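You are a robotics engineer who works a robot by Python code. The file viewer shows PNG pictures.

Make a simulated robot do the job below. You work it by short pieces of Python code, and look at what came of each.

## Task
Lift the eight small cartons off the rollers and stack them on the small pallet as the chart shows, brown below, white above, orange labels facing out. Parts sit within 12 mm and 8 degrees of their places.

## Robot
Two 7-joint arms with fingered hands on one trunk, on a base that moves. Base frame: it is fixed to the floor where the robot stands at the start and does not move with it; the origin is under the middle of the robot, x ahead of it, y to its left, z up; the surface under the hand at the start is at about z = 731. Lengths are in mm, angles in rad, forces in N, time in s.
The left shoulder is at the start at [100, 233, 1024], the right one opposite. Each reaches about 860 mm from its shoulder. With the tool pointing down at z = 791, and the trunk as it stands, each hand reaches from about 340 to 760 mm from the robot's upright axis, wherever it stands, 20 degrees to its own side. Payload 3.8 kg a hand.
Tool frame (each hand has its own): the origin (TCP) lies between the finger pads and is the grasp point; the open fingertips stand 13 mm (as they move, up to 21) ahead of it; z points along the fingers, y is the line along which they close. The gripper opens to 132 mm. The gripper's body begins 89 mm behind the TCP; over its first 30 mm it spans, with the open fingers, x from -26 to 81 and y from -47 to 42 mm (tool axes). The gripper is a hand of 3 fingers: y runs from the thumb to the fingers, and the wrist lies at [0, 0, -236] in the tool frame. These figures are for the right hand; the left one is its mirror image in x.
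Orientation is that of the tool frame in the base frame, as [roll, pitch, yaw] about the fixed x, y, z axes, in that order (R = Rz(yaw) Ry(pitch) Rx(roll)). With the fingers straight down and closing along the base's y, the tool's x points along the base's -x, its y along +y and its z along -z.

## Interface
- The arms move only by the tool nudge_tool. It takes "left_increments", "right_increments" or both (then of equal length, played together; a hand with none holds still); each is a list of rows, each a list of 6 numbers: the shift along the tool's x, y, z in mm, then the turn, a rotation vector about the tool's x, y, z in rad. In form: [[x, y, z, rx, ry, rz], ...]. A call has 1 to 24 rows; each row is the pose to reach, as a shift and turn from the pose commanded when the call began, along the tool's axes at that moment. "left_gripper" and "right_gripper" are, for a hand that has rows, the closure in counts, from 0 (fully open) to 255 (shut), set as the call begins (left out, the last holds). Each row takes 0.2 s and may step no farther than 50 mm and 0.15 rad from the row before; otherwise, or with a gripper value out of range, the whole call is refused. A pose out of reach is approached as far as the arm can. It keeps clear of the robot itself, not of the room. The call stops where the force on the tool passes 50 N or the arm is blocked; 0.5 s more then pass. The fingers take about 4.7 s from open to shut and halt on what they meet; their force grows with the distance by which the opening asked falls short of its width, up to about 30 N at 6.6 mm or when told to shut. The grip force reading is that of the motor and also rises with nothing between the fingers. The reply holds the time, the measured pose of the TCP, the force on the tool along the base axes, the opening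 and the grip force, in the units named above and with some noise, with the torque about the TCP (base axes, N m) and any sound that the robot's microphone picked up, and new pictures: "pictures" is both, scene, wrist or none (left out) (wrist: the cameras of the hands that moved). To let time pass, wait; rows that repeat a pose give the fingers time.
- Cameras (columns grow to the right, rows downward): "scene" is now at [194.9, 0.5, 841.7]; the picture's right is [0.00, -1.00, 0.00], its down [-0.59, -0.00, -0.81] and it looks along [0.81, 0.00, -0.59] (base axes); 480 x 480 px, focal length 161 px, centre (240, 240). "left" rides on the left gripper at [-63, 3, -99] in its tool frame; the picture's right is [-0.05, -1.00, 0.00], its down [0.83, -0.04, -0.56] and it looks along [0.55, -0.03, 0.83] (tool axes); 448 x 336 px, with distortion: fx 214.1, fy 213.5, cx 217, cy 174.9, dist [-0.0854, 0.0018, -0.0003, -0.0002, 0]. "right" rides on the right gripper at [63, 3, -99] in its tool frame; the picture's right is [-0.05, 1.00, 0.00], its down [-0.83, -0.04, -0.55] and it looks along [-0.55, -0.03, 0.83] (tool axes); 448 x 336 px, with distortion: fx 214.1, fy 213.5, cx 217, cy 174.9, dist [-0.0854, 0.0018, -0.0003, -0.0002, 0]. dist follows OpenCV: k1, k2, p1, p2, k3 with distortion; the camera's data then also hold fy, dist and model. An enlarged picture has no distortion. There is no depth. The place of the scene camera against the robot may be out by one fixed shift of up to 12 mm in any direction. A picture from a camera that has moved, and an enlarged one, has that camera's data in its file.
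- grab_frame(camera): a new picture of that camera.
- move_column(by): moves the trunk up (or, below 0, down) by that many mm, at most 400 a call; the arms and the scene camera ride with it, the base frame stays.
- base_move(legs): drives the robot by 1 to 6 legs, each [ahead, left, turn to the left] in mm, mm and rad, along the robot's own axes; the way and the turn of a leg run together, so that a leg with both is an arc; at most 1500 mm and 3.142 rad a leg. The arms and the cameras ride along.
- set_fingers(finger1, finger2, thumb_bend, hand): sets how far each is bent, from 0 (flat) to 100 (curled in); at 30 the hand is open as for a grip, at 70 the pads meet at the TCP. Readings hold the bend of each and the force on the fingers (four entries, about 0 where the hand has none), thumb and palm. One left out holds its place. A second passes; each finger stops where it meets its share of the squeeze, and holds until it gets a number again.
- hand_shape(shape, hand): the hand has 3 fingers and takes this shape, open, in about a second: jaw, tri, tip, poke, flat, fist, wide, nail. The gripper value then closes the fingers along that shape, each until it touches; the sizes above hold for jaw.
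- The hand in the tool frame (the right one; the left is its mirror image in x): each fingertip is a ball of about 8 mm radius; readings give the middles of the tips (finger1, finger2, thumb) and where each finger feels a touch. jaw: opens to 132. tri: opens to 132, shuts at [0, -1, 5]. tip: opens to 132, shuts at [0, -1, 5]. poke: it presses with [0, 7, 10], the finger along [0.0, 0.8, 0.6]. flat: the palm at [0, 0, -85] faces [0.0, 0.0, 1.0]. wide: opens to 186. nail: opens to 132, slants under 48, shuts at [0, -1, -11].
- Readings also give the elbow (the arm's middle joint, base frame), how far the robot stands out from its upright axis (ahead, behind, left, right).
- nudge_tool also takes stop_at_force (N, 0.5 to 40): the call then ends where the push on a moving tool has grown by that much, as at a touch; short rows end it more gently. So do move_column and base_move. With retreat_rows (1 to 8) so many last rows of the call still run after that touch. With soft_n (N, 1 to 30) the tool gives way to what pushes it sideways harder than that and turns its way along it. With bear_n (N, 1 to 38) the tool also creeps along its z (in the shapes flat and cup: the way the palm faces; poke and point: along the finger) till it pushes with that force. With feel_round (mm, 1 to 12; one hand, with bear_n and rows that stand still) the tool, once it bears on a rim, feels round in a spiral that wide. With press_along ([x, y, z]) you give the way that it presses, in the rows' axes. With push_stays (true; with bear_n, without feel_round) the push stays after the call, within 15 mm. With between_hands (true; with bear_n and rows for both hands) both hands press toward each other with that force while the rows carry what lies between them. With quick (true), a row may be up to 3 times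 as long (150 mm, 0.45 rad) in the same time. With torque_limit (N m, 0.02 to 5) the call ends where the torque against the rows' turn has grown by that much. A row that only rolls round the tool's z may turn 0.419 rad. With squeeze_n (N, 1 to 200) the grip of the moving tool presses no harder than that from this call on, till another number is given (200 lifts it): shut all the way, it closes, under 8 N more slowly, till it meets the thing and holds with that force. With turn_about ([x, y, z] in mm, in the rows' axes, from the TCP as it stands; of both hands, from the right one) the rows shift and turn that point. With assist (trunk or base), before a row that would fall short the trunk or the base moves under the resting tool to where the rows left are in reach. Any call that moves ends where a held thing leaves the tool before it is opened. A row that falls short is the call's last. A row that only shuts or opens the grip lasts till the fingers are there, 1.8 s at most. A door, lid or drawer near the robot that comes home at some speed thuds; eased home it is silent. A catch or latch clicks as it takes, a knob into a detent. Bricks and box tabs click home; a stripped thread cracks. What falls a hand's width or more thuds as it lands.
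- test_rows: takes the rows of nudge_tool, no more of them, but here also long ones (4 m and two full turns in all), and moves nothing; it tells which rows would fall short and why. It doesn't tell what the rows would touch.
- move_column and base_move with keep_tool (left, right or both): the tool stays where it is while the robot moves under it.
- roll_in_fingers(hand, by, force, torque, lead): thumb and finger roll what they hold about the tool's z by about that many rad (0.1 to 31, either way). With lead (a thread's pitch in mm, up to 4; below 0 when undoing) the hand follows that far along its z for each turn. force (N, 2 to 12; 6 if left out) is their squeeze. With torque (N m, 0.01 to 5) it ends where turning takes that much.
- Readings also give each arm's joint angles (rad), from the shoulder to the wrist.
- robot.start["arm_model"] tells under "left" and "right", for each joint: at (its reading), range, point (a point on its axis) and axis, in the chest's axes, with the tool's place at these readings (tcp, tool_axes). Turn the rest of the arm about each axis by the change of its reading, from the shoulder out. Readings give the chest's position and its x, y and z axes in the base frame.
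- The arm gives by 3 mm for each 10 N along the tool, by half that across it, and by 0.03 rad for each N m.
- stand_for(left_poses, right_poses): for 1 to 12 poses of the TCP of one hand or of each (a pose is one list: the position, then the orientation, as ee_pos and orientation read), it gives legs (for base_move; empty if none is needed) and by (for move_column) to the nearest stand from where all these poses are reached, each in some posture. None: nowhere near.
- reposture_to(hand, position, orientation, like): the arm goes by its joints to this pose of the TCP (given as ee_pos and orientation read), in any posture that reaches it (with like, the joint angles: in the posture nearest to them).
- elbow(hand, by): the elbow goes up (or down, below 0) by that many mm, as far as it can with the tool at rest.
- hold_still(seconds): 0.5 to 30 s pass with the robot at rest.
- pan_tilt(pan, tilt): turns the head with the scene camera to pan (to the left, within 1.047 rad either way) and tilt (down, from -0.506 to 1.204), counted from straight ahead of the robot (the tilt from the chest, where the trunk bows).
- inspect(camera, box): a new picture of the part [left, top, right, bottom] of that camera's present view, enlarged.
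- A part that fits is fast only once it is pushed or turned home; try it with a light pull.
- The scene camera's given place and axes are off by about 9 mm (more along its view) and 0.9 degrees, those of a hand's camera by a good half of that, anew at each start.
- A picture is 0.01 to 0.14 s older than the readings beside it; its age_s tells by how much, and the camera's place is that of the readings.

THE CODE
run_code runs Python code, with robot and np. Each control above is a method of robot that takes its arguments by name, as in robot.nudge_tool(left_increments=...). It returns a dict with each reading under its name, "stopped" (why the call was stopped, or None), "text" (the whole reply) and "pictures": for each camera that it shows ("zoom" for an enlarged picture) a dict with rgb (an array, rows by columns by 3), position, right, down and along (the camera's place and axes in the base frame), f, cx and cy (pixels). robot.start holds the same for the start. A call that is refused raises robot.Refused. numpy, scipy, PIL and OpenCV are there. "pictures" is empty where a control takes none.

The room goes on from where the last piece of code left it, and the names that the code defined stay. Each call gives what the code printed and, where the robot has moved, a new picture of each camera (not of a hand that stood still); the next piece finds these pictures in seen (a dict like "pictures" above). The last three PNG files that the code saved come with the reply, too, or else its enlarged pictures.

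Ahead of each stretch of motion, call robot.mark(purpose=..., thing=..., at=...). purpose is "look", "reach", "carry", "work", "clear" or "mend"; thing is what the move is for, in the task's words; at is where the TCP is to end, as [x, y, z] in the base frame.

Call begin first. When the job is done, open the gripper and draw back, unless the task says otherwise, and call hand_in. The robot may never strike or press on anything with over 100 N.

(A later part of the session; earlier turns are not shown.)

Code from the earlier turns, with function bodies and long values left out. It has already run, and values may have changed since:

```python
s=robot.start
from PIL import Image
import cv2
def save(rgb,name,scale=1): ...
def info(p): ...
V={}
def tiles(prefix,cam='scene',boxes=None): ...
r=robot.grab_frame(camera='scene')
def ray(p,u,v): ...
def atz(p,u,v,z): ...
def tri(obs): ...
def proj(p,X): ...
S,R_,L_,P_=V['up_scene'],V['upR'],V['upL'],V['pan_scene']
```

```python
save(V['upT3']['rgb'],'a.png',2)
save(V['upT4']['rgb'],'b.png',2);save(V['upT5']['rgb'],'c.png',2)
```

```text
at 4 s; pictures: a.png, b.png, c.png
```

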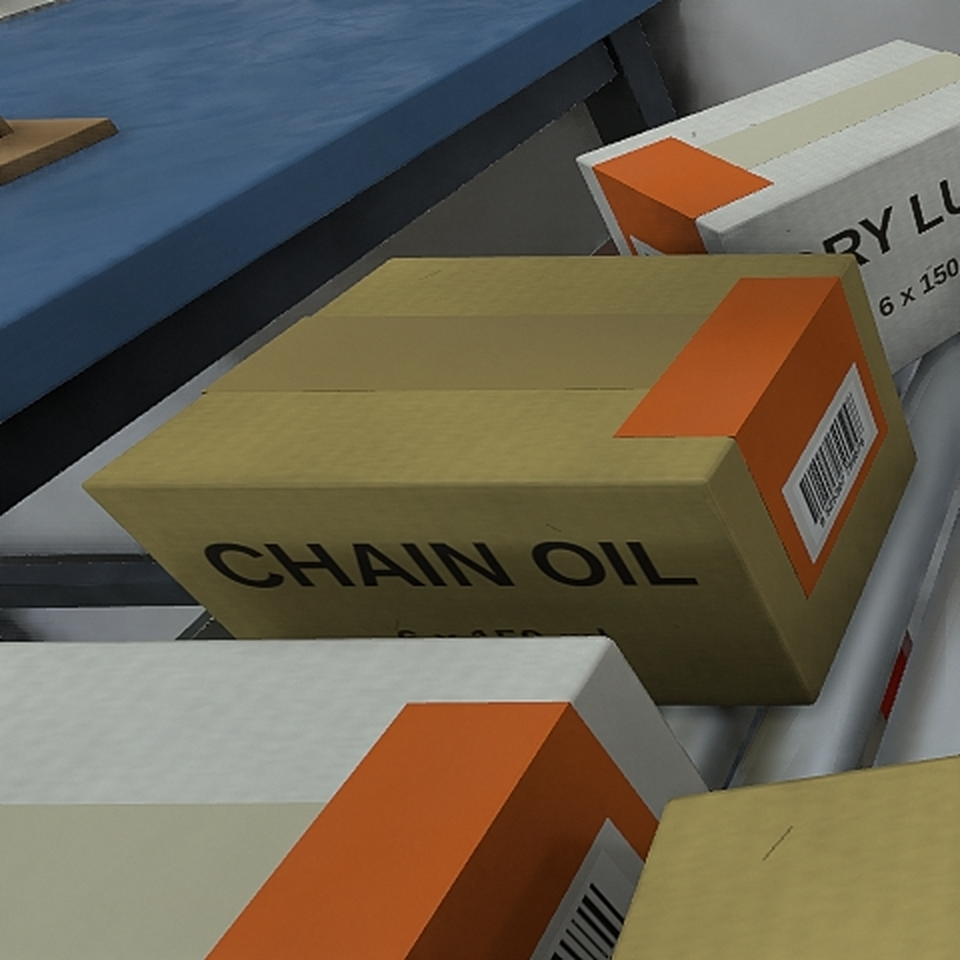

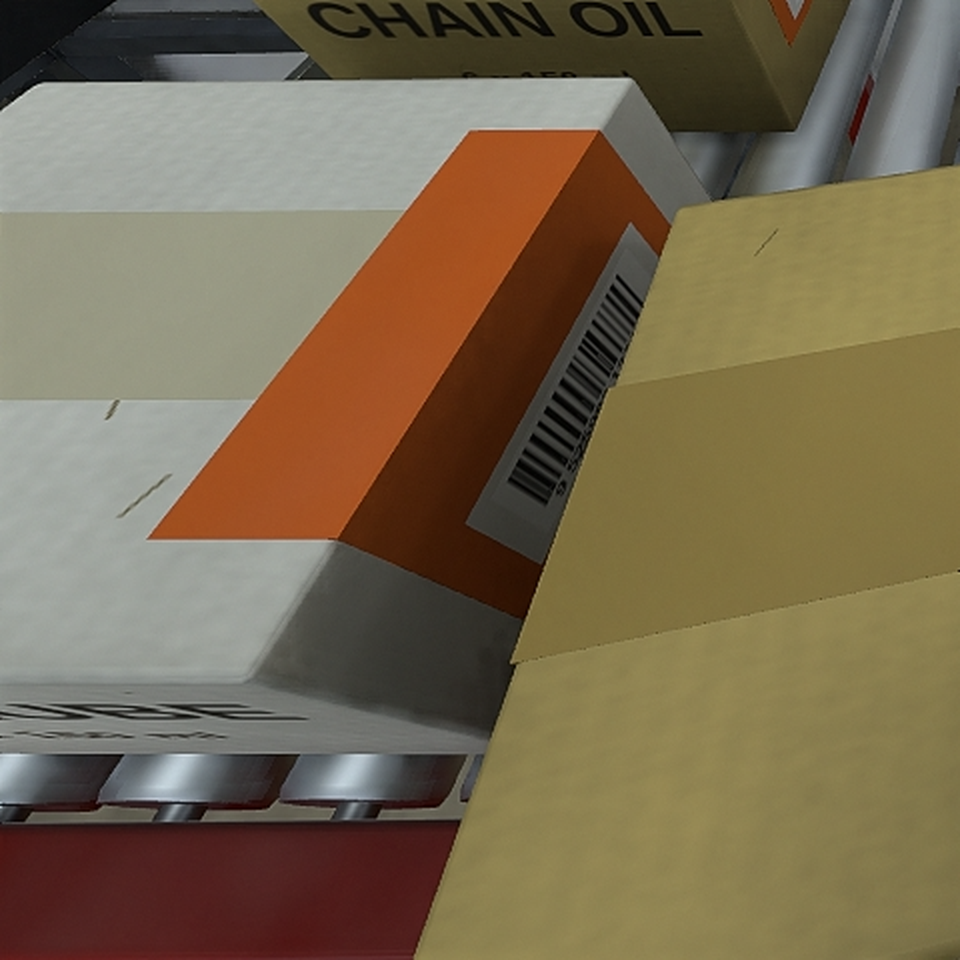

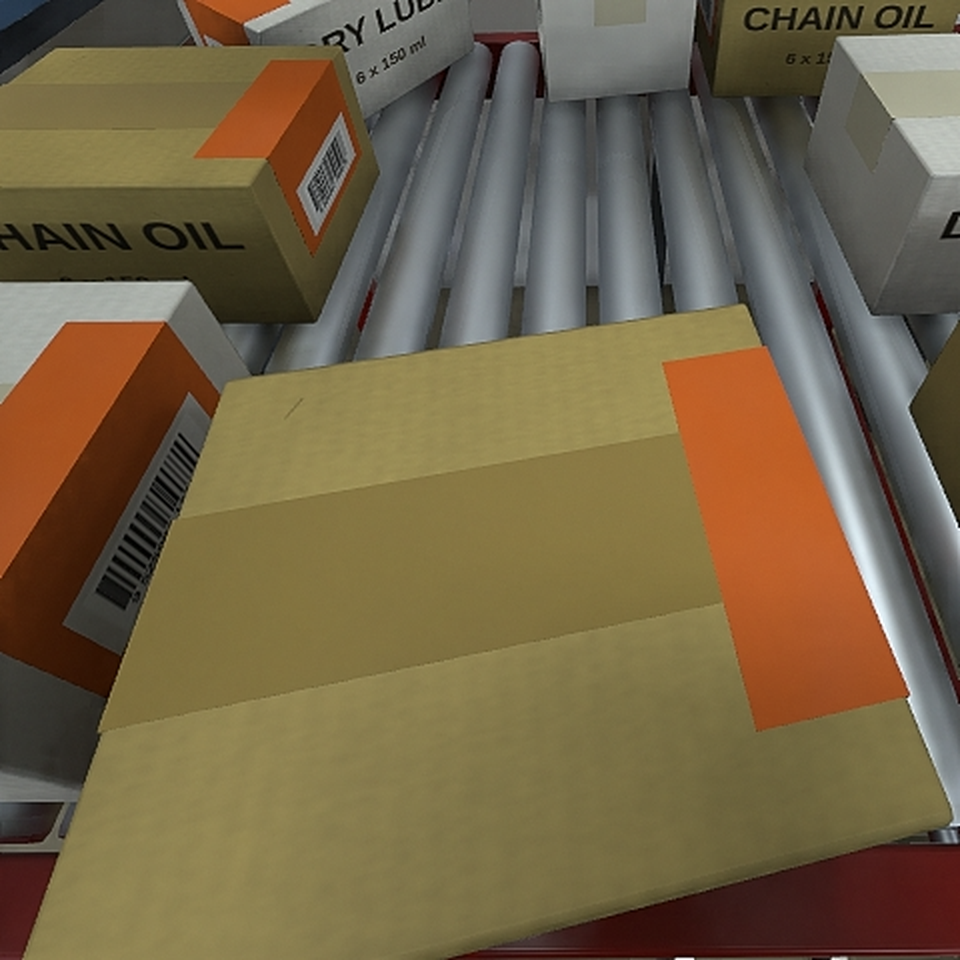

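```python
np.set_printoptions(precision=1,suppress=True,linewidth=160)
ZT=847
def Q(view,pts,z=ZT): return np.array([atz(V[view],u/2,v/2,z) for u,v in pts])
# label corners: outer two first, inner two after
labs={'B1':Q('panT1',[(668,190),(858,275),(810,326),(614,228)]),
'B2':Q('upT5',[(766,346),(909,696),(757,731),(662,363)]),
'B3':Q('upT3',[(838,278),(734,437),(613,437),(741,279)]),
'B4':Q('upT1',[(420,255),(451,327),(535,326),(494,254)]),
'W1':Q('panT1',[(402,72),(518,123),(467,151),(352,97)]),
'W2':Q('upT4',[(599,130),(339,540),(147,539),(471,130)]),
'W3':Q('upT1',[(145,209),(296,202),(304,223),(148,232)]),
'W4':Q('upT0',[(149,382),(287,453),(392,405),(254,342)])}
C={}
for k,q in labs.items():
    o=(q[0]+q[1])/2;i=(q[2]+q[3])/2; e=(q[1]-q[0]+q[2]-q[3])/2
    u=np.array([e[1],-e[0],0]);u/=np.linalg.norm(u)
    if u@(o-i)<0:u=-u
    c=o-89*u; C[k]=[c[0],c[1],np.arctan2(u[1],u[0]),731.]
    print(k,c,round(np.degrees(C[k][2]),1),round(np.linalg.norm(e),1),round(np.linalg.norm(o-i),1))
nP=[(558,476),(430,425),(319,381),(221,343),(136,309),(660,369),(542,331),(438,298),(345,269),(262,243)]
nR=[(480,111),(525,265),(562,392),(593,496),(619,585),(222,131),(293,282),(350,405),(398,507),(439,594)]
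for a,b in zip(nP,nR): print(tri([(V['panT0'],a[0]/2,a[1]/2),(V['upRT0'],b[0]/2,b[1]/2)]))
print(Q('panT0',[(598,527),(77,310),(350,175),(797,288)],775))
print(Q('upRT0',[(507,31),(660,615),(254,637)],775))
save(V['upLT2']['rgb'],'a.png',2);save(V['upRT2']['rgb'],'b.png',2)
```

```text
B1 [ 294.1 -240.3  847. ] -87.3 82.0 36.3
B2 [269.5  21.9 847. ] -80.8 84.4 36.7
B3 [457.7 240.8 847. ] -91.4 79.2 34.4
B4 [ 656.4 -182.4  847. ] 91.1 78.2 36.1
W1 [ 457.5 -232.1  847. ] -86.3 79.6 34.4
W2 [293.6 241.6 847. ] -90.8 82.7 35.6
W3 [673.4  -8.5 847. ] 8.4 81.6 32.1
W4 [629.5 203.  847. ] 146.5 76.5 33.9
(array([ 298. , -545.2,  737.6]), [4.6, 4.6])
(array([ 365.7, -545.5,  735.3]), [4.8, 4.8])
(array([ 434.4, -546.5,  731.9]), [4.5, 4.5])
(array([ 503.2, -546.9,  728.7]), [4.5, 4.5])
(array([ 573.1, -548.2,  725.2]), [3.7, 3.7])
(array([ 299.1, -683.4,  738.6]), [4.8, 4.8])
(array([ 367. , -684.1,  736.2]), [4.9, 4.9])
(array([ 435.2, -686. ,  732.8]), [5.1, 5.1])
(array([ 504.1, -687.5,  729.2]), [5.3, 5.3])
(array([ 574.3, -689.8,  725.1]), [5.0, 5.0])
[[ 261.3 -462.9  775. ]
 [ 538.1 -450.9  775. ]
 [ 539.6 -728.2  775. ]
 [ 265.4 -752.4  775. ]]
[[ 273.4 -509.   775. ]
 [ 572.6 -505.9  775. ]
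 [ 574.8 -804.2  775. ]]
at 4 s; pictures: a.png, b.png
```

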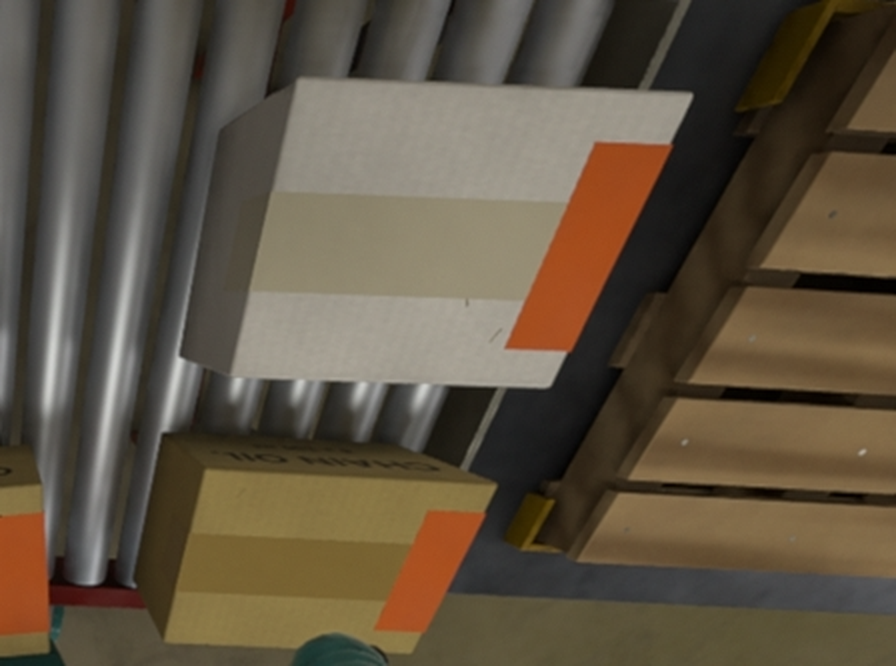

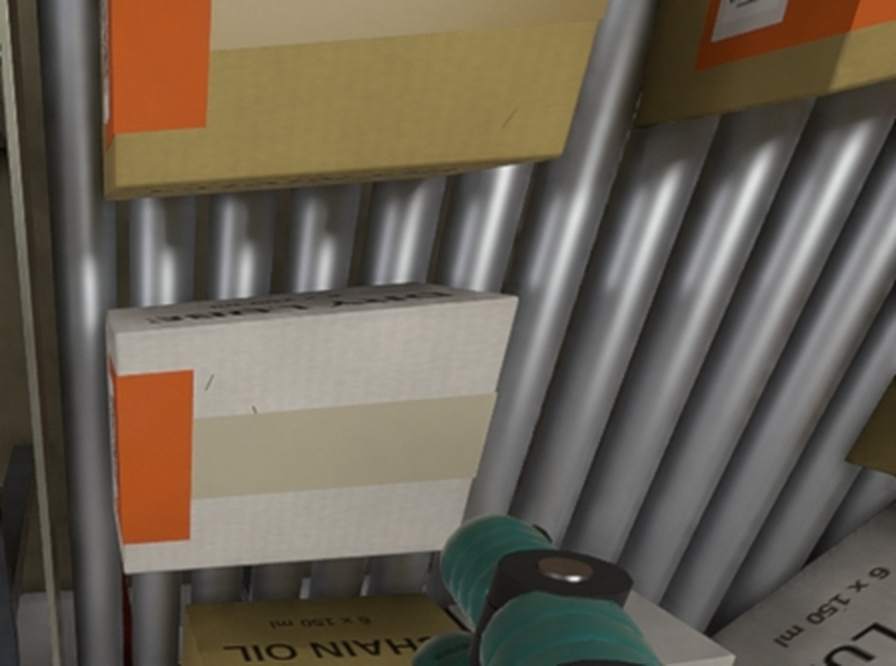

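```python
from scipy.spatial.transform import Rotation as Rot
from scipy.optimize import least_squares
from scipy.ndimage import map_coordinates, gaussian_filter
PR={'dim':np.array([178.,118,116,35,40.5,72,19]),'zr':np.array([731.]),
    'pal':np.array([435.,-686,0,731]),'pdim':np.array([334.,334,58]),
    'scene':np.zeros(6),'left':np.zeros(6),'right':np.zeros(6)}
for k in C: PR[k]=np.array([C[k][0],C[k][1],np.degrees(C[k][2])])
def Rz(a): c,s_=np.cos(a),np.sin(a); return np.array([[c,-s_,0],[s_,c,0],[0,0,1.]])
def corr(p,cam,P,grp=None):
    e=P[cam].copy()
    if grp is not None and grp in P: e=e+P[grp]
    M=np.stack([p['right'],p['down'],p['along']],1)
    M2=M@Rot.from_rotvec(np.radians(e[3:])).as_matrix()
    q=dict(p);q['position']=p['position']+M@e[:3];q['right'],q['down'],q['along']=M2.T
    return q
def zbase(k,P):
    if k.endswith('p'): return P['pal'][3]+(P['dim'][2] if k[0]=='W' else 0)
    return P['zr'][0]
def objT(k,P):
    if k=='pal': return Rz(np.radians(P['pal'][2])),np.array([P['pal'][0],P['pal'][1],P['pal'][3]])
    if len(P[k])==6: return Rot.from_euler('xyz',[P[k][4],P[k][5],P[k][2]],degrees=True).as_matrix(),np.array([P[k][0],P[k][1],P[k][3]])
    return Rz(np.radians(P[k][2])),np.array([P[k][0],P[k][1],zbase(k,P)+P['dim'][2]])
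def edges(k,P):
    E=[]
    if k=='pal':
        Sx,Sy,bw=P['pdim']
        for i in range(5):
            a=-Sx/2+i*(Sx-bw)/4;b=a+bw
            E+=[[[a,-Sy/2,0],[a,Sy/2,0]],[[b,-Sy/2,0],[b,Sy/2,0]],[[a,-Sy/2,0],[b,-Sy/2,0]],[[a,Sy/2,0],[b,Sy/2,0]]]
    else:
        L,W,H,la,lb,lc,tw=P['dim'];l=L/2-.5;w=W/2-.5
        cs=[(l,w),(-l,w),(-l,-w),(l,-w)]
        for i in range(4):
            a,b=cs[i],cs[(i+1)%4]
            E+=[[[*a,-.5],[*b,-.5]],[[*a,-H+.5],[*b,-H+.5]],[[*a,0],[*a,-H]]]
        l=L/2+.3
        E+=[[[l-la,-lb,.3],[l-la,lb,.3]],[[l-la,lb,.3],[l,lb,.3]],[[l-la,-lb,.3],[l,-lb,.3]],
            [[l,lb,0],[l,lb,-lc]],[[l,-lb,0],[l,-lb,-lc]],[[l,-lb,-lc],[l,lb,-lc]],
            [[-l,tw,.2],[l-la,tw,.2]],[[-l,-tw,.2],[l-la,-tw,.2]]]
    R,t=objT(k,P); return np.array(E,float)@R.T+t
def occluded(o,X,objs,P,me):
    occ=np.zeros(len(X),bool)
    L,W,H=P['dim'][:3]
    for k in objs:
        if k=='pal':continue
        R,t=objT(k,P); m=-1.2 if k==me else 3
        lo=np.array([-L/2-m,-W/2-m,-H-m]);hi=np.array([L/2+m,W/2+m,m])
        a=(o-t)@R; d=(X-o)@R; d[np.abs(d)<1e-9]=1e-9
        t1=(lo-a)/d;t2=(hi-a)/d
        tn=np.minimum(t1,t2).max(1);tf=np.maximum(t1,t2).min(1)
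        occ|=(tn<tf)&(tn<1)&(tf>0)
    return occ
_cache={}
def prep(name,cam):
    if name not in _cache:
        im=V[name]['rgb'].astype(float)
        g=np.stack([gaussian_filter(im[...,i],0.8) for i in range(3)],-1)
        teal=((g[...,1]>g[...,0]*1.35+4)&(g[...,2]>g[...,0]*1.25+3)).astype(np.uint8)
        teal=cv2.morphologyEx(teal,cv2.MORPH_OPEN,np.ones((3,3)))
        kk=int(V[name]['f']/5)|1
        near=cv2.dilate(teal,cv2.getStructuringElement(cv2.MORPH_ELLIPSE,(kk,kk)))
        m=(teal>0)|((near>0)&(g.max(-1)<62))
        _cache[name]=(g,cv2.dilate(m.astype(np.uint8),np.ones((9,9)))>0)
    return _cache[name]
def match(view,P,Rmm,step=9,only=None):
    name,cam,grp,objs=view
    p=corr(V[name],cam,P,grp); g,mask=prep(name,cam); h,w=mask.shape; out=[]
    for k in objs:
        if only is not None and k not in only: continue
        E=edges(k,P); ei=[];tt=[]
        for i,e in enumerate(E):
            n=max(2,int(np.linalg.norm(e[1]-e[0])/step)); ts=np.linspace(0,1,n+2)[1:-1]; ei+=[i]*n; tt+=list(ts)
        ei=np.array(ei);tt=np.array(tt); D=E[ei,1]-E[ei,0]; X=E[ei,0]+tt[:,None]*D
        rel=X-p['position'];dep=rel@p['along']
        ok=(dep>40)&(dep>0.42*np.linalg.norm(rel,axis=1))&~occluded(p['position'],X,objs,P,k)
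        if not ok.any(): continue
        ei,tt,D,X,dep=ei[ok],tt[ok],D[ok],X[ok],dep[ok]
        U=proj(p,X);T=proj(p,X+D*0.01)-U;T/=np.linalg.norm(T,axis=1)[:,None];N=np.stack([-T[:,1],T[:,0]],1)
        rec=[]
        for j in range(len(U)):
            Rp=max(2.0,Rmm*p['f']/dep[j]);u=U[j]
            if not(Rp+2<u[0]<w-Rp-2 and Rp+2<u[1]<h-Rp-2) or mask[int(u[1]),int(u[0])]: continue
            ss=np.arange(-Rp-1,Rp+1.01,0.5); prof=0
            for o in(-1.5,0,1.5):
                q=u+ss[:,None]*N[j]+o*T[j]-0.5
                prof=prof+np.stack([map_coordinates(g[...,c],[q[:,1],q[:,0]],order=1) for c in range(3)],1)/3
            gr=np.linalg.norm(prof[2:]-prof[:-2],axis=1); s2=ss[1:-1]
            pk=[i for i in range(1,len(gr)-1) if gr[i]>=gr[i-1] and gr[i]>gr[i+1] and gr[i]>5]
            if not pk: continue
            i=max(pk,key=lambda i:gr[i]*np.exp(-0.7*(s2[i]/Rp)**2))
            d=s2[i]+0.25*(gr[i-1]-gr[i+1])/(gr[i-1]-2*gr[i]+gr[i+1])
            q=u+d*N[j]
            if mask[int(q[1]),int(q[0])]: continue
            rec.append([ei[j],tt[j],*q,*N[j]])
        if rec: out.append((view,k,np.array(rec)))
    return out
def resid(M,P):
    Ec={};pc={};out=[]
    for view,k,rec in M:
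        if k not in Ec:Ec[k]=edges(k,P)
        if view[0] not in pc: pc[view[0]]=corr(V[view[0]],view[1],P,view[2])
        E=Ec[k];i=rec[:,0].astype(int);X=E[i,0]+rec[:,1:2]*(E[i,1]-E[i,0])
        out.append(((proj(pc[view[0]],X)-rec[:,2:4])*rec[:,4:6]).sum(1))
    return out
PRI={'scene':(0,np.array([7,7,9,.7,.7,.7])),'left':(0,np.array([3.5,3.5,4,.4,.4,.4])),'right':(0,np.array([3.5,3.5,4,.4,.4,.4]))}
def fit(views,free,P,Rs=(10,6,3,2),only=None,verbose=True,pw=3):
    P={k:v.copy() for k,v in P.items()}
    for k in free:
        if k.startswith('g_') and k not in P: P[k]=np.zeros(6)
    for Rmm in Rs:
        M=sum([match(v,P,Rmm,only=only) for v in views],[])
        for it in range(3):
            x0=np.concatenate([P[k] for k in free])
            def un(x):
                Q_=dict(P);i=0
                for k in free: n=len(P[k]);Q_[k]=x[i:i+n];i+=n
                return Q_
            r0=np.concatenate(resid(M,P)); sc=max(0.5,1.5*np.median(np.abs(r0))); wt=1/np.sqrt(1+(r0/sc)**2)
            def f(x):
                Q_=un(x);o=[np.concatenate(resid(M,Q_))*wt]
                for k in free:
                    if k in PRI:o.append(pw*(Q_[k]-PRI[k][0])/PRI[k][1])
                    elif k.startswith('g_'):o.append(pw*Q_[k]/np.array([.6,.6,.6,.12,.12,.12]))
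                o.append((x-x0)*0.02)
                return np.concatenate(o)
            f0=f(x0);J=np.stack([(f(x0+np.eye(len(x0))[i]*1e-3)-f0)/1e-3 for i in range(len(x0))],1)
            P=un(x0-np.linalg.lstsq(J,f0,rcond=None)[0])
        r0=np.concatenate(resid(M,P))
        if verbose: print('R',Rmm,'n',len(r0),'med',round(np.median(np.abs(r0)),2))
    return P,M
def overlay(view,P,fn,sc=2):
    name,cam,grp,objs=view;p=corr(V[name],cam,P,grp)
    im=cv2.resize(V[name]['rgb'].astype(np.uint8),None,fx=sc,fy=sc,interpolation=cv2.INTER_CUBIC)
    for k in objs:
        for e in edges(k,P):
            X=e[0]+np.linspace(0,1,30)[:,None]*(e[1]-e[0]);rel=X-p['position'];dep=rel@p['along']
            ok=(dep>0.42*np.linalg.norm(rel,axis=1))&~occluded(p['position'],X,objs,P,k)
            if ok.any():
                for u in proj(p,X[ok])*sc: cv2.circle(im,(int(u[0]),int(u[1])),1,(255,0,255),-1)
    Image.fromarray(im).save(fn)
OB=list(C)+['pal']
views0=[(f'upT{i}','scene','g_us',OB) for i in range(7)]+[(f'panT{i}','scene','g_ps',OB) for i in range(4)]+\
 [(f'upRT{i}','right','g_ur',OB) for i in range(4)]+[(f'upLT{i}','left','g_ul',OB) for i in range(3)]+[('st_right','right','g_sr',OB),('st_left','left','g_sl',OB)]
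import time;t0=time.time()
P1,M=fit(views0,['dim','zr','pal','pdim','scene','left','right']+list(C),PR,Rs=(12,10,7,5,3))
print(time.time()-t0)
for k,v in P1.items():print(k,np.round(v,2).tolist())
overlay(('up_scene','scene',None,OB),P1,'a.png');overlay(('panT0','scene',None,OB),P1,'b.png');overlay(('upR','right',None,OB),P1,'c.png')
```

```text
R 12 n 7002 med 0.46
R 10 n 7204 med 0.24
R 7 n 7365 med 0.21
R 5 n 7439 med 0.21
R 3 n 7494 med 0.21
7.185711622238159
dim [179.62, 119.62, 108.75, 36.6, 41.81, 68.01, 20.02]
zr [739.7]
pal [437.87, -684.99, 0.16, 738.94]
pdim [328.25, 327.66, 57.85]
scene [4.74, 3.06, -0.27, 1.26, -0.29, 1.08]
left [3.15, -4.86, -3.0, 0.31, 0.2, 0.05]
right [1.9, 4.91, 2.31, -0.43, -0.2, 0.13]
B1 [297.56, -242.43, -89.81]
B2 [271.08, 21.97, -81.67]
B3 [465.63, 241.96, -90.75]
B4 [664.22, -189.39, 90.06]
W1 [466.73, -241.91, -88.53]
W2 [296.32, 241.38, -90.26]
W3 [698.49, -11.31, 7.95]
W4 [648.06, 208.45, 144.9]
at 4 s; pictures: a.png, b.png, c.png
```

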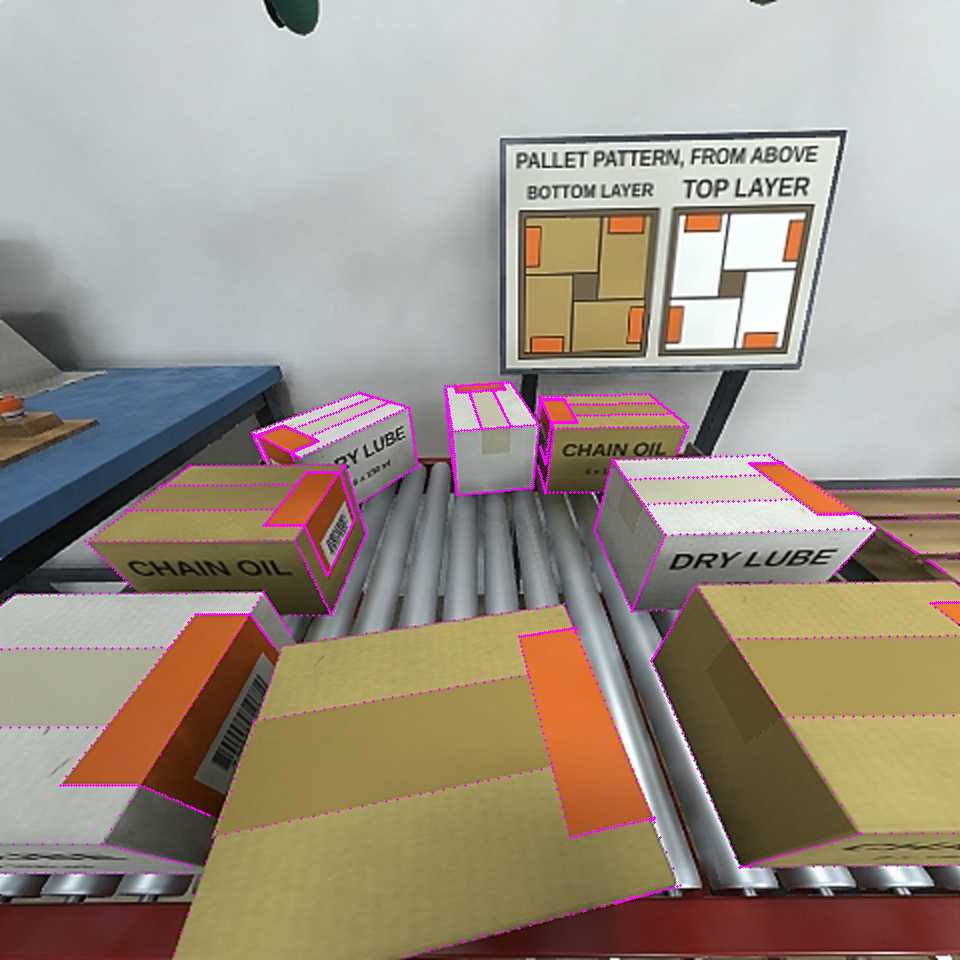

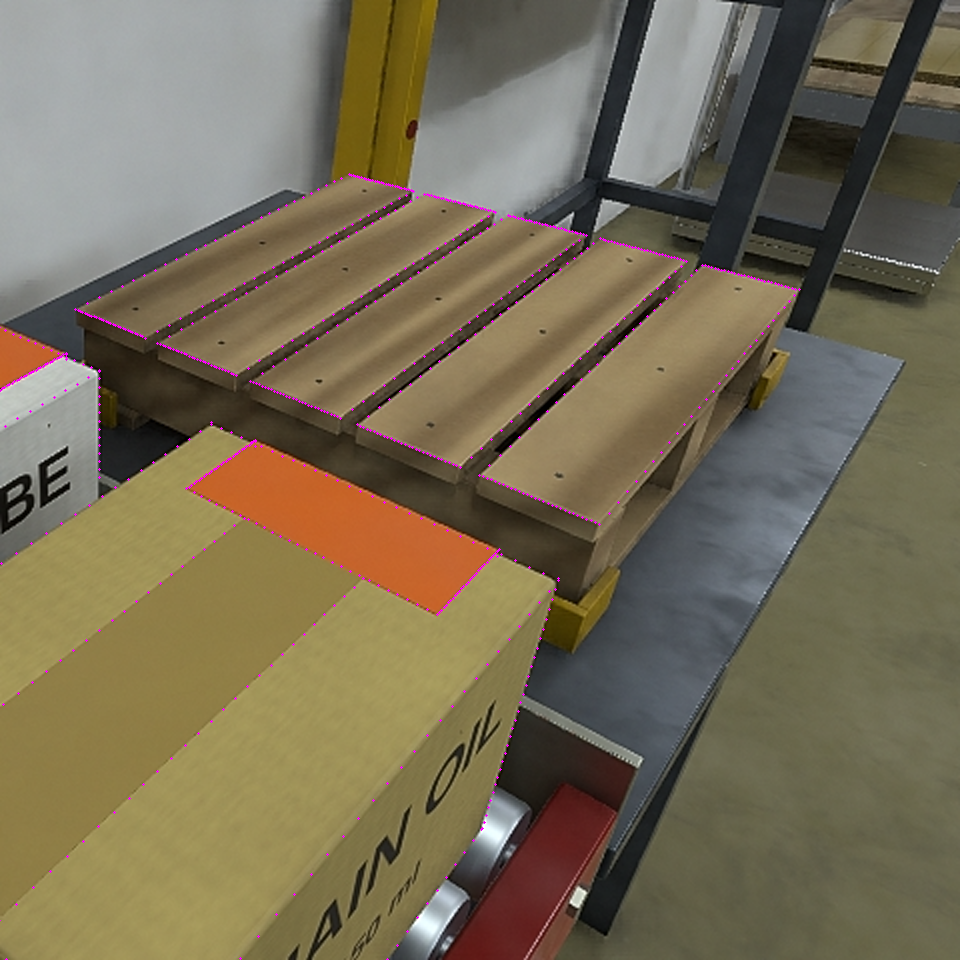

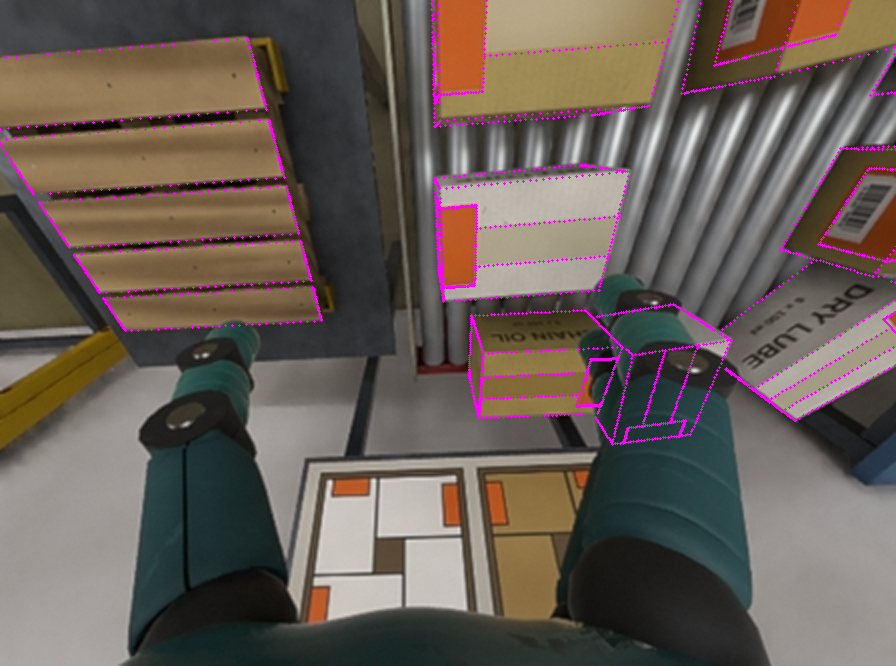

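```python
src=np.float32([(78,380),(439,372),(405,755),(74,762)])/2-0.5
dst=np.float32([(40,40),(700,40),(700,700),(40,700)])
Hm=cv2.getPerspectiveTransform(src,dst)
rect=cv2.warpPerspective(V['chart']['rgb'].astype(np.uint8),Hm,(1460,740),flags=cv2.INTER_CUBIC)
save(rect,'a.png')
g=rect.astype(float).sum(2)
from scipy.signal import find_peaks
for nm,pr in [('row y=290',g[280:300].mean(0)),('row 460',g[445:460].mean(0)),('col x=290',g[:,285:300].mean(1)),('col 450',g[:,445:460].mean(1))]:
    pk,_=find_peaks(-pr,prominence=30);print(nm,(pk-370)/2)
def TR(r,h): return Rot.from_euler('xyz',r[h+'_orientation']).as_matrix(),np.array(r[h+'_ee_pos'],float)
rr=robot.grab_frame(camera='right'); print(list(rr.keys()))
ims=[]
for h in('right','left'):
    z=robot.inspect(camera=h,box=[30,80,420,230]);V['tips_'+h]=z['pictures']['zoom']
import json; now=json.load(open('now.json')) if False else None
cur={'right_ee_pos':[428.0,-355.6,1088.3],'right_orientation':[3.139,0.001,-3.14],'left_ee_pos':[372.2,-18.6,1120.1],'left_orientation':[3.138,-0.003,-3.141]}
def tipov(name,cam,h,P,sc=2):
    im=cv2.resize(V[name]['rgb'].astype(np.uint8),None,fx=sc,fy=sc,interpolation=cv2.INTER_CUBIC)
    R,t=TR(cur,h)
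    for pp,col in((corr(V[name],cam,P),(255,0,255)),(V[name],(255,255,0))):
        for tp in s[h+'_fingertips']:
            c=R@np.array(tp)+t;d=c-pp['position'];d/=np.linalg.norm(d);a=np.cross(d,[0,0,1.]);a/=np.linalg.norm(a);b=np.cross(d,a)
            th=np.linspace(0,6.28,30)[:,None]
            for u in proj(pp,c+8*(a*np.cos(th)+b*np.sin(th)))*sc: cv2.circle(im,(int(u[0]),int(u[1])),1,col,-1)
    return im
save(tipov('hand','scene','right',P1),'b.png')
save(np.vstack([tipov('tips_right','right','right',P1,3)[200:750],tipov('tips_left','left','left',P1,3)[200:750]]),'c.png')
```

```text
row y=290 [-165.  -151.5   22.    29.5   68.   150.   164.5  171.   198.5  212.5  227.   333.5  516.   529.5]
row 460 [-165.  -156.5 -151.   -38.5  -31.5  -29.   -23.5  150.   164.   191.   198.   212.   249.   393.5  514.5  528.5]
col x=290 [-166.  -151.   -36.   -29.5  122.5  152.   165.5]
col 450 [-166.  -151.5  -40.    31.   138.   152.   160.   165.5]
['stopped', 'text', 'taken', 'pictures']
at 4 s; pictures: a.png, b.png, c.png
```

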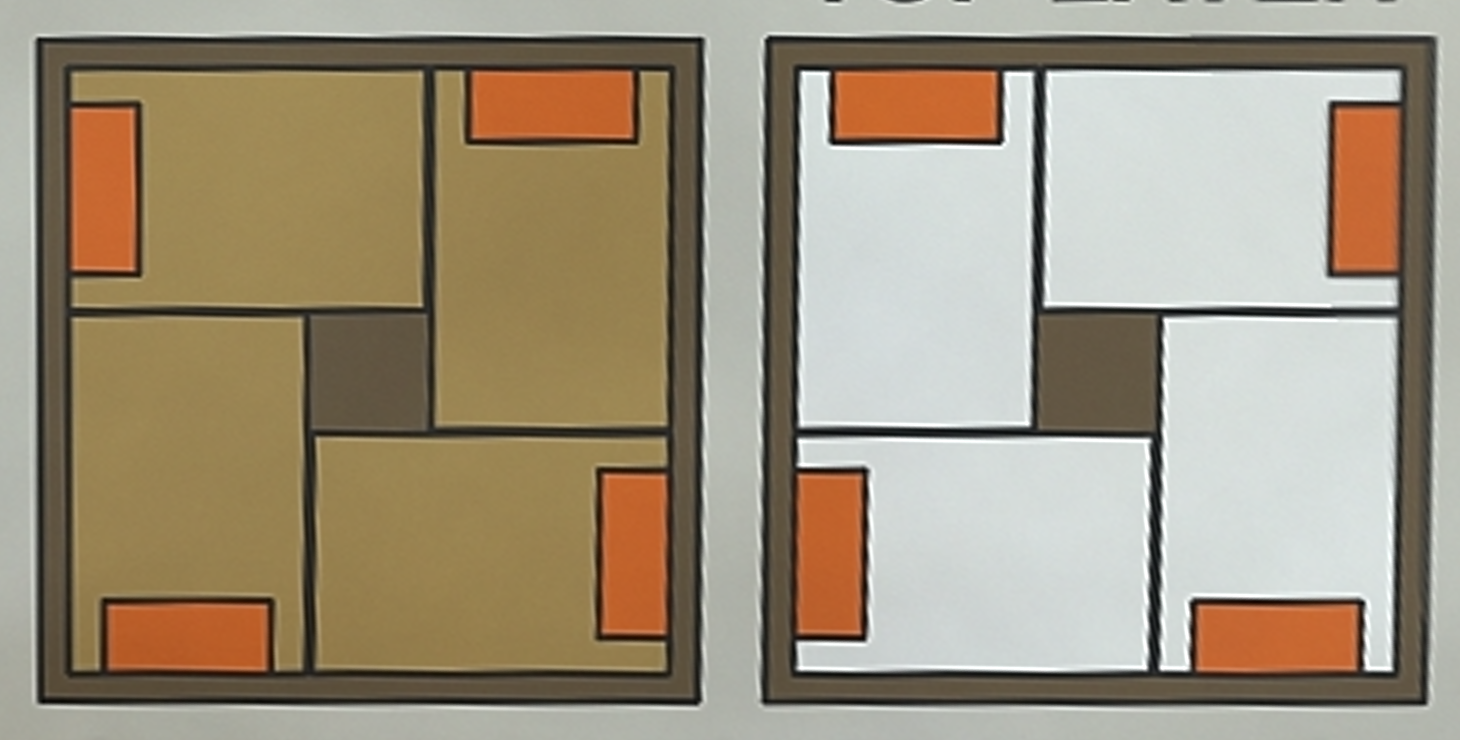

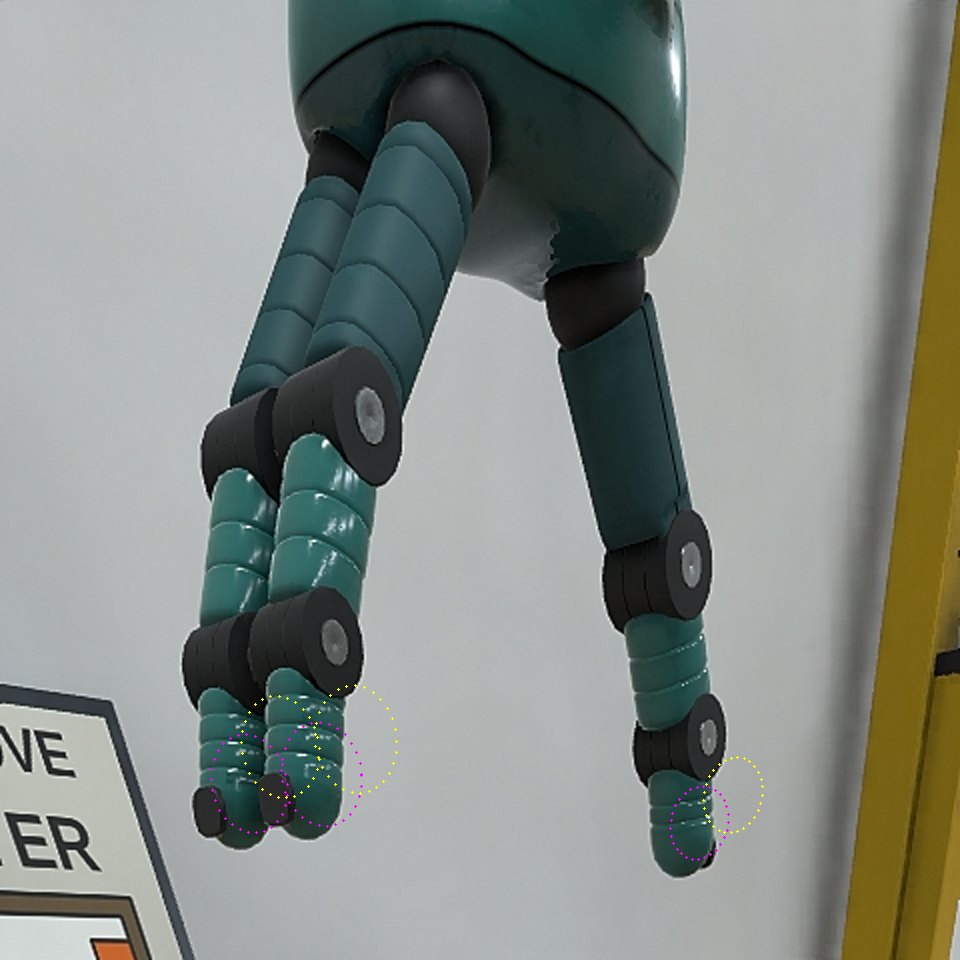

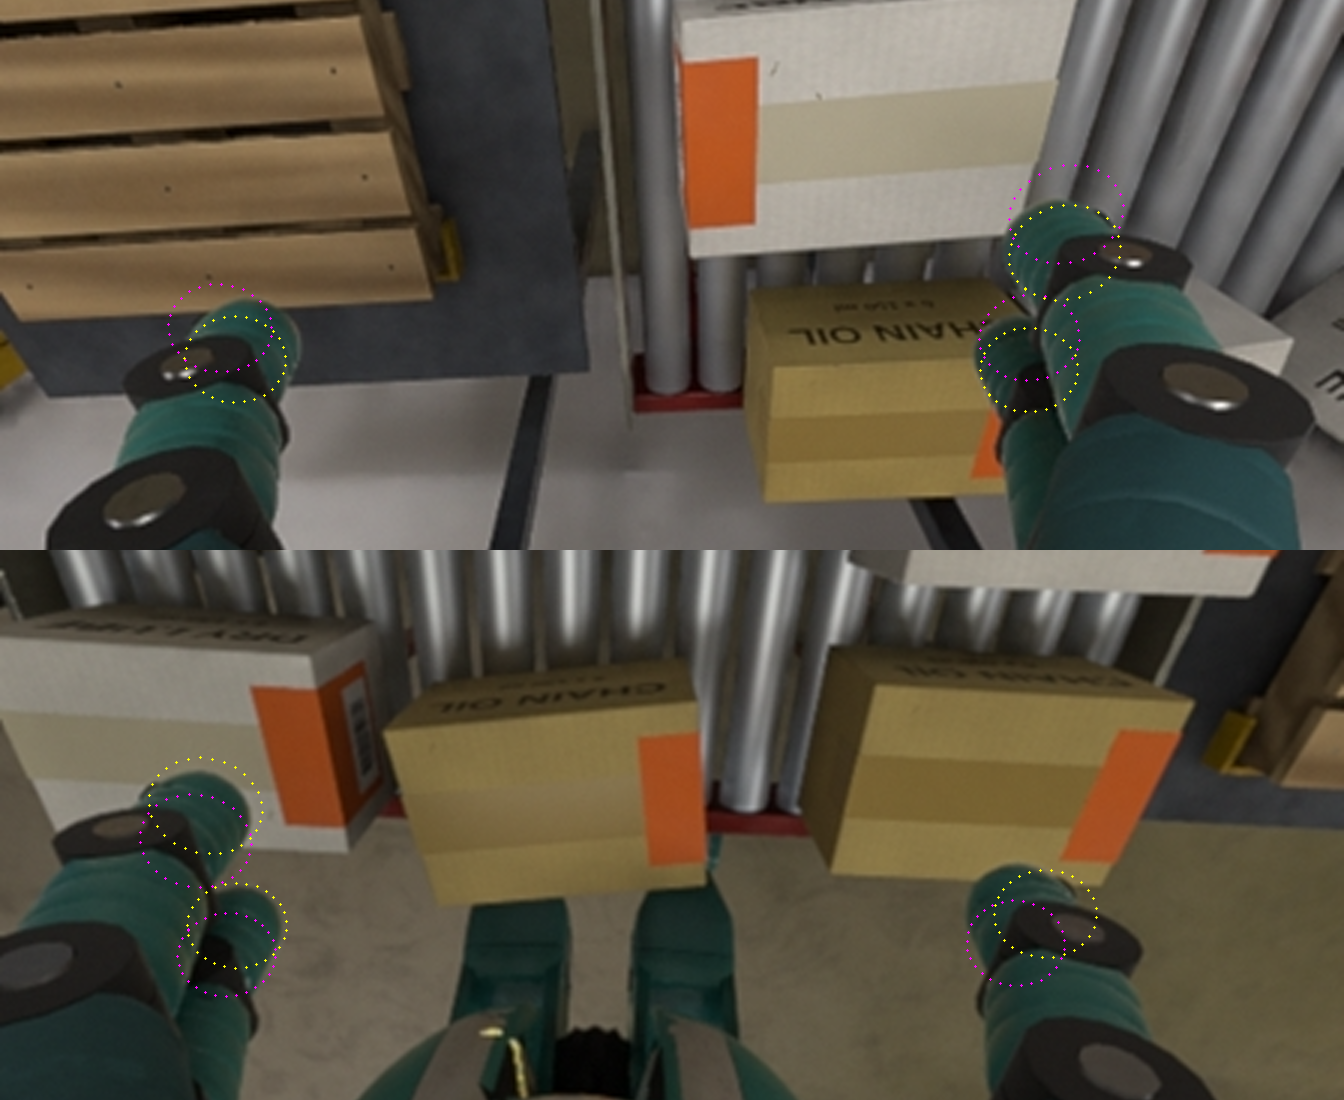

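```python
def corr(p,cam,P,grp=None):
    e=P[cam].copy()
    if grp is not None and grp in P: e=e+P[grp]
    M=np.stack([p['right'],p['down'],p['along']],1)
    M2=M@Rot.from_rotvec(np.radians(e[3:])).as_matrix()
    q=dict(p);q['position']=p['position']+M@e[:3]+(P['sshift'] if cam=='scene' and 'sshift' in P else 0);q['right'],q['down'],q['along']=M2.T
    return q
PRI['sshift']=(0,np.array([6,6,6.]))
TIPS=[]
for name,cam,h,pts in [('hand','scene','right',np.array([(302,789),(232,802),(681,840)])/2),('tips_right','right','right',np.array([(1061,449),(1024,566),(249,541)])/3),('tips_left','left','left',np.array([(193,469),(233,580),(1018,558)])/3)]:
    R,t=TR(cur,h);TIPS.append((name,cam,np.array(s[h+'_fingertips'])@R.T+t,pts))
def tipres(P): return np.concatenate([(proj(corr(V[n],c,P),X)-u).ravel() for n,c,X,u in TIPS])
def fit(views,free,P,Rs=(10,6,3,2),only=None,verbose=True,pw=3):
    P={k:v.copy() for k,v in P.items()}
    for k in free:
        if k.startswith('g_') and k not in P: P[k]=np.zeros(6)
    for Rmm in Rs:
        M=sum([match(v,P,Rmm,only=only) for v in views],[])
        for it in range(3):
            x0=np.concatenate([P[k] for k in free])
            def un(x):
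                Q_=dict(P);i=0
                for k in free: n=len(P[k]);Q_[k]=x[i:i+n];i+=n
                return Q_
            r0=np.concatenate(resid(M,P)); sc=max(0.5,1.5*np.median(np.abs(r0))); wt=1/np.sqrt(1+(r0/sc)**2)
            def f(x):
                Q_=un(x);o=[np.concatenate(resid(M,Q_))*wt]
                for k in free:
                    if k in PRI:o.append(pw*(Q_[k]-PRI[k][0])/PRI[k][1])
                    elif k.startswith('g_'):o.append(pw*Q_[k]/np.array([.6,.6,.6,.12,.12,.12]))
                if 'right' in free:o.append(tipres(Q_)*pw/1.5)
                o.append((x-x0)*0.02)
                return np.concatenate(o)
            f0=f(x0);I=np.eye(len(x0));J=np.stack([(f(x0+I[i]*1e-3)-f0)/1e-3 for i in range(len(x0))],1)
            P=un(x0-np.linalg.lstsq(J,f0,rcond=None)[0])
        r0=np.concatenate(resid(M,P))
    if verbose: print('n',len(r0),'med',round(np.median(np.abs(r0)),2))
    return P,M
P1['sshift']=np.zeros(3)
G0=['g_us','g_ps','g_ur','g_ul','g_sr','g_sl']
P2,M=fit(views0,['dim','zr','pal','pdim','scene','sshift','left','right']+list(C)+G0,P1,Rs=(3,2.5))
for k,v in P2.items():print(k,np.round(v,2).tolist())
print(tipres(P2))
cs=lambda n,c='scene':corr(V[n],c,P2)
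for nm,ob in {'chart bl':[('up_scene',505,372),('pan_scene',133,437)],'chart br':[('up_scene',801,369),('pan_scene',436,365)],'chart tr':[('up_scene',848,129),('pan_scene',382,188)]}.items():
    print(nm,tri([(cs(n),u/2,v/2) for n,u,v in ob]+([(cs('upR','right'),305/2,458/2)] if nm=='chart br' else [])))
print('blue corner',tri([(cs('up_scene'),280/2,366/2),(cs('upR','right'),872/2,485/2)]))
```

```text
n 7568 med 0.2
dim [180.32, 120.1, 109.22, 36.73, 41.98, 68.31, 20.09]
zr [740.23]
pal [432.24, -687.64, 0.13, 739.75]
pdim [329.26, 328.62, 58.03]
scene [4.59, 1.11, -1.37, 1.3, -0.26, 1.05]
left [2.79, -0.11, -2.33, 0.16, 0.22, 0.13]
right [-0.21, 0.98, -2.36, -0.44, -0.19, 0.11]
B1 [291.68, -243.61, -89.85]
B2 [265.19, 21.92, -81.69]
B3 [460.62, 242.65, -90.78]
B4 [659.81, -190.49, 90.04]
W1 [461.54, -243.14, -88.56]
W2 [290.64, 242.17, -90.29]
W3 [694.36, -11.7, 7.93]
W4 [643.75, 208.94, 144.86]
sshift [-6.41, -0.28, -0.33]
g_us [-0.04, 0.13, 0.09, -0.03, -0.01, 0.04]
g_ps [0.14, 0.06, -0.0, -0.04, -0.01, 0.04]
g_ur [0.08, 0.2, -0.23, -0.03, -0.02, 0.06]
g_ul [-0.08, -0.01, -0.04, 0.02, 0.01, -0.04]
g_sr [0.15, 0.12, 0.15, -0.03, 0.02, 0.06]
g_sl [0.26, 0.08, 0.13, -0.01, 0.03, -0.03]
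[ 0.1  1.6  0.1 -0.6 -0.5 -2.1 -0.8 -1.7  0.1 -2.3 -0.1  3.1  1.2 -2.3 -1.7 -0.4 -0.   2.6]
chart bl (array([732.1, -43.2, 884.8]), [1.7, 1.7])
chart br (array([ 771.4, -555.7,  869.6]), [1.3, 1.5, 0.2])
chart tr (array([ 929.4, -580.6, 1192.2]), [0.7, 0.7])
blue corner (array([914.9, 427.2, 855.9]), [2.4, 2.4])
at 4 s; pictures: none, as the robot has not moved
```

```python
P=P2
R,t=TR(cur,'right');p=cs('hand')
def onplane(p,u,v,n,pt):
    o,d=ray(p,u,v);return o+d*((pt-o)@n)/(d@n)
for nm,(u,v) in {'tip':(681,840),'dist':(678,742),'mid':(657,570),'base':(596,290)}.items():
    print(nm,(onplane(p,u/2,v/2,R[:,0],t)-t)@R)
for nm,(u,v) in {'tip':(302,789),'dist':(305,643),'mid':(337,418),'base':(440,130)}.items():
    print(nm,(onplane(p,u/2,v/2,R[:,0],t+R[:,0]*12)-t)@R)
print('legs',[atz(cs('st_scene'),u,v,0) for u,v in[(145,461),(146,451),(344,459),(342,449)]], atz(cs('pan_scene'),550/2,823/2,0))
print('table leg',atz(cs('panT0'),607/2,936/2,0))
print('table corners',tri([(cs('panT0'),285/2,190/2),(cs('upR','right'),135/2,367/2)]))
for z in (680,):print([atz(cs('panT0'),u/2,v/2,z) for u,v in[(905,361),(612,850)]])
print('rail',[atz(cs('panT1'),u/2,v/2,730) for u,v in[(950,480),(665,955)]])
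print('endplate',tri([(cs('upT1'),890/2,393/2),(cs('upR','right'),415/2,380/2)]))
z=robot.inspect(camera='left',box=[110,130,310,336]);V['self']=z['pictures']['zoom'];save(V['self']['rgb'],'a.png',2.2)
z=robot.inspect(camera='right',box=[120,190,340,336]);V['chartR']=z['pictures']['zoom'];save(V['chartR']['rgb'],'b.png',2)
```

```text
tip [ -0.  -74.3   4.3]
dist [ -0.  -70.2 -16.6]
mid [  0.  -57.1 -48.6]
base [ -0.  -30.4 -88.9]
tip [12.  73.9  5. ]
dist [ 12.   70.4 -17.5]
mid [ 12.   58.7 -49.9]
base [ 12.   29.6 -91.6]
legs [array([202.6, 304.6,   0. ]), array([221.4, 310.5,   0. ]), array([ 204.5, -309.6,    0. ]), array([ 223.3, -313.3,    0. ])] [ 201.5 -311.1    0. ]
table leg [ 224.2 -913.3    0. ]
table corners (array([ 721.4, -959.6,  667.1]), [2.8, 2.8])
[array([ 204.1, -930. ,  680. ]), array([ 203.3, -409.4,  680. ])]
rail [array([ 204.1, -381.1,  730. ]), array([ 202.1, -162.8,  730. ])]
endplate (array([ 716.3, -376.3,  757.2]), [3.3, 3.3])
at 4 s; pictures: a.png, b.png
```

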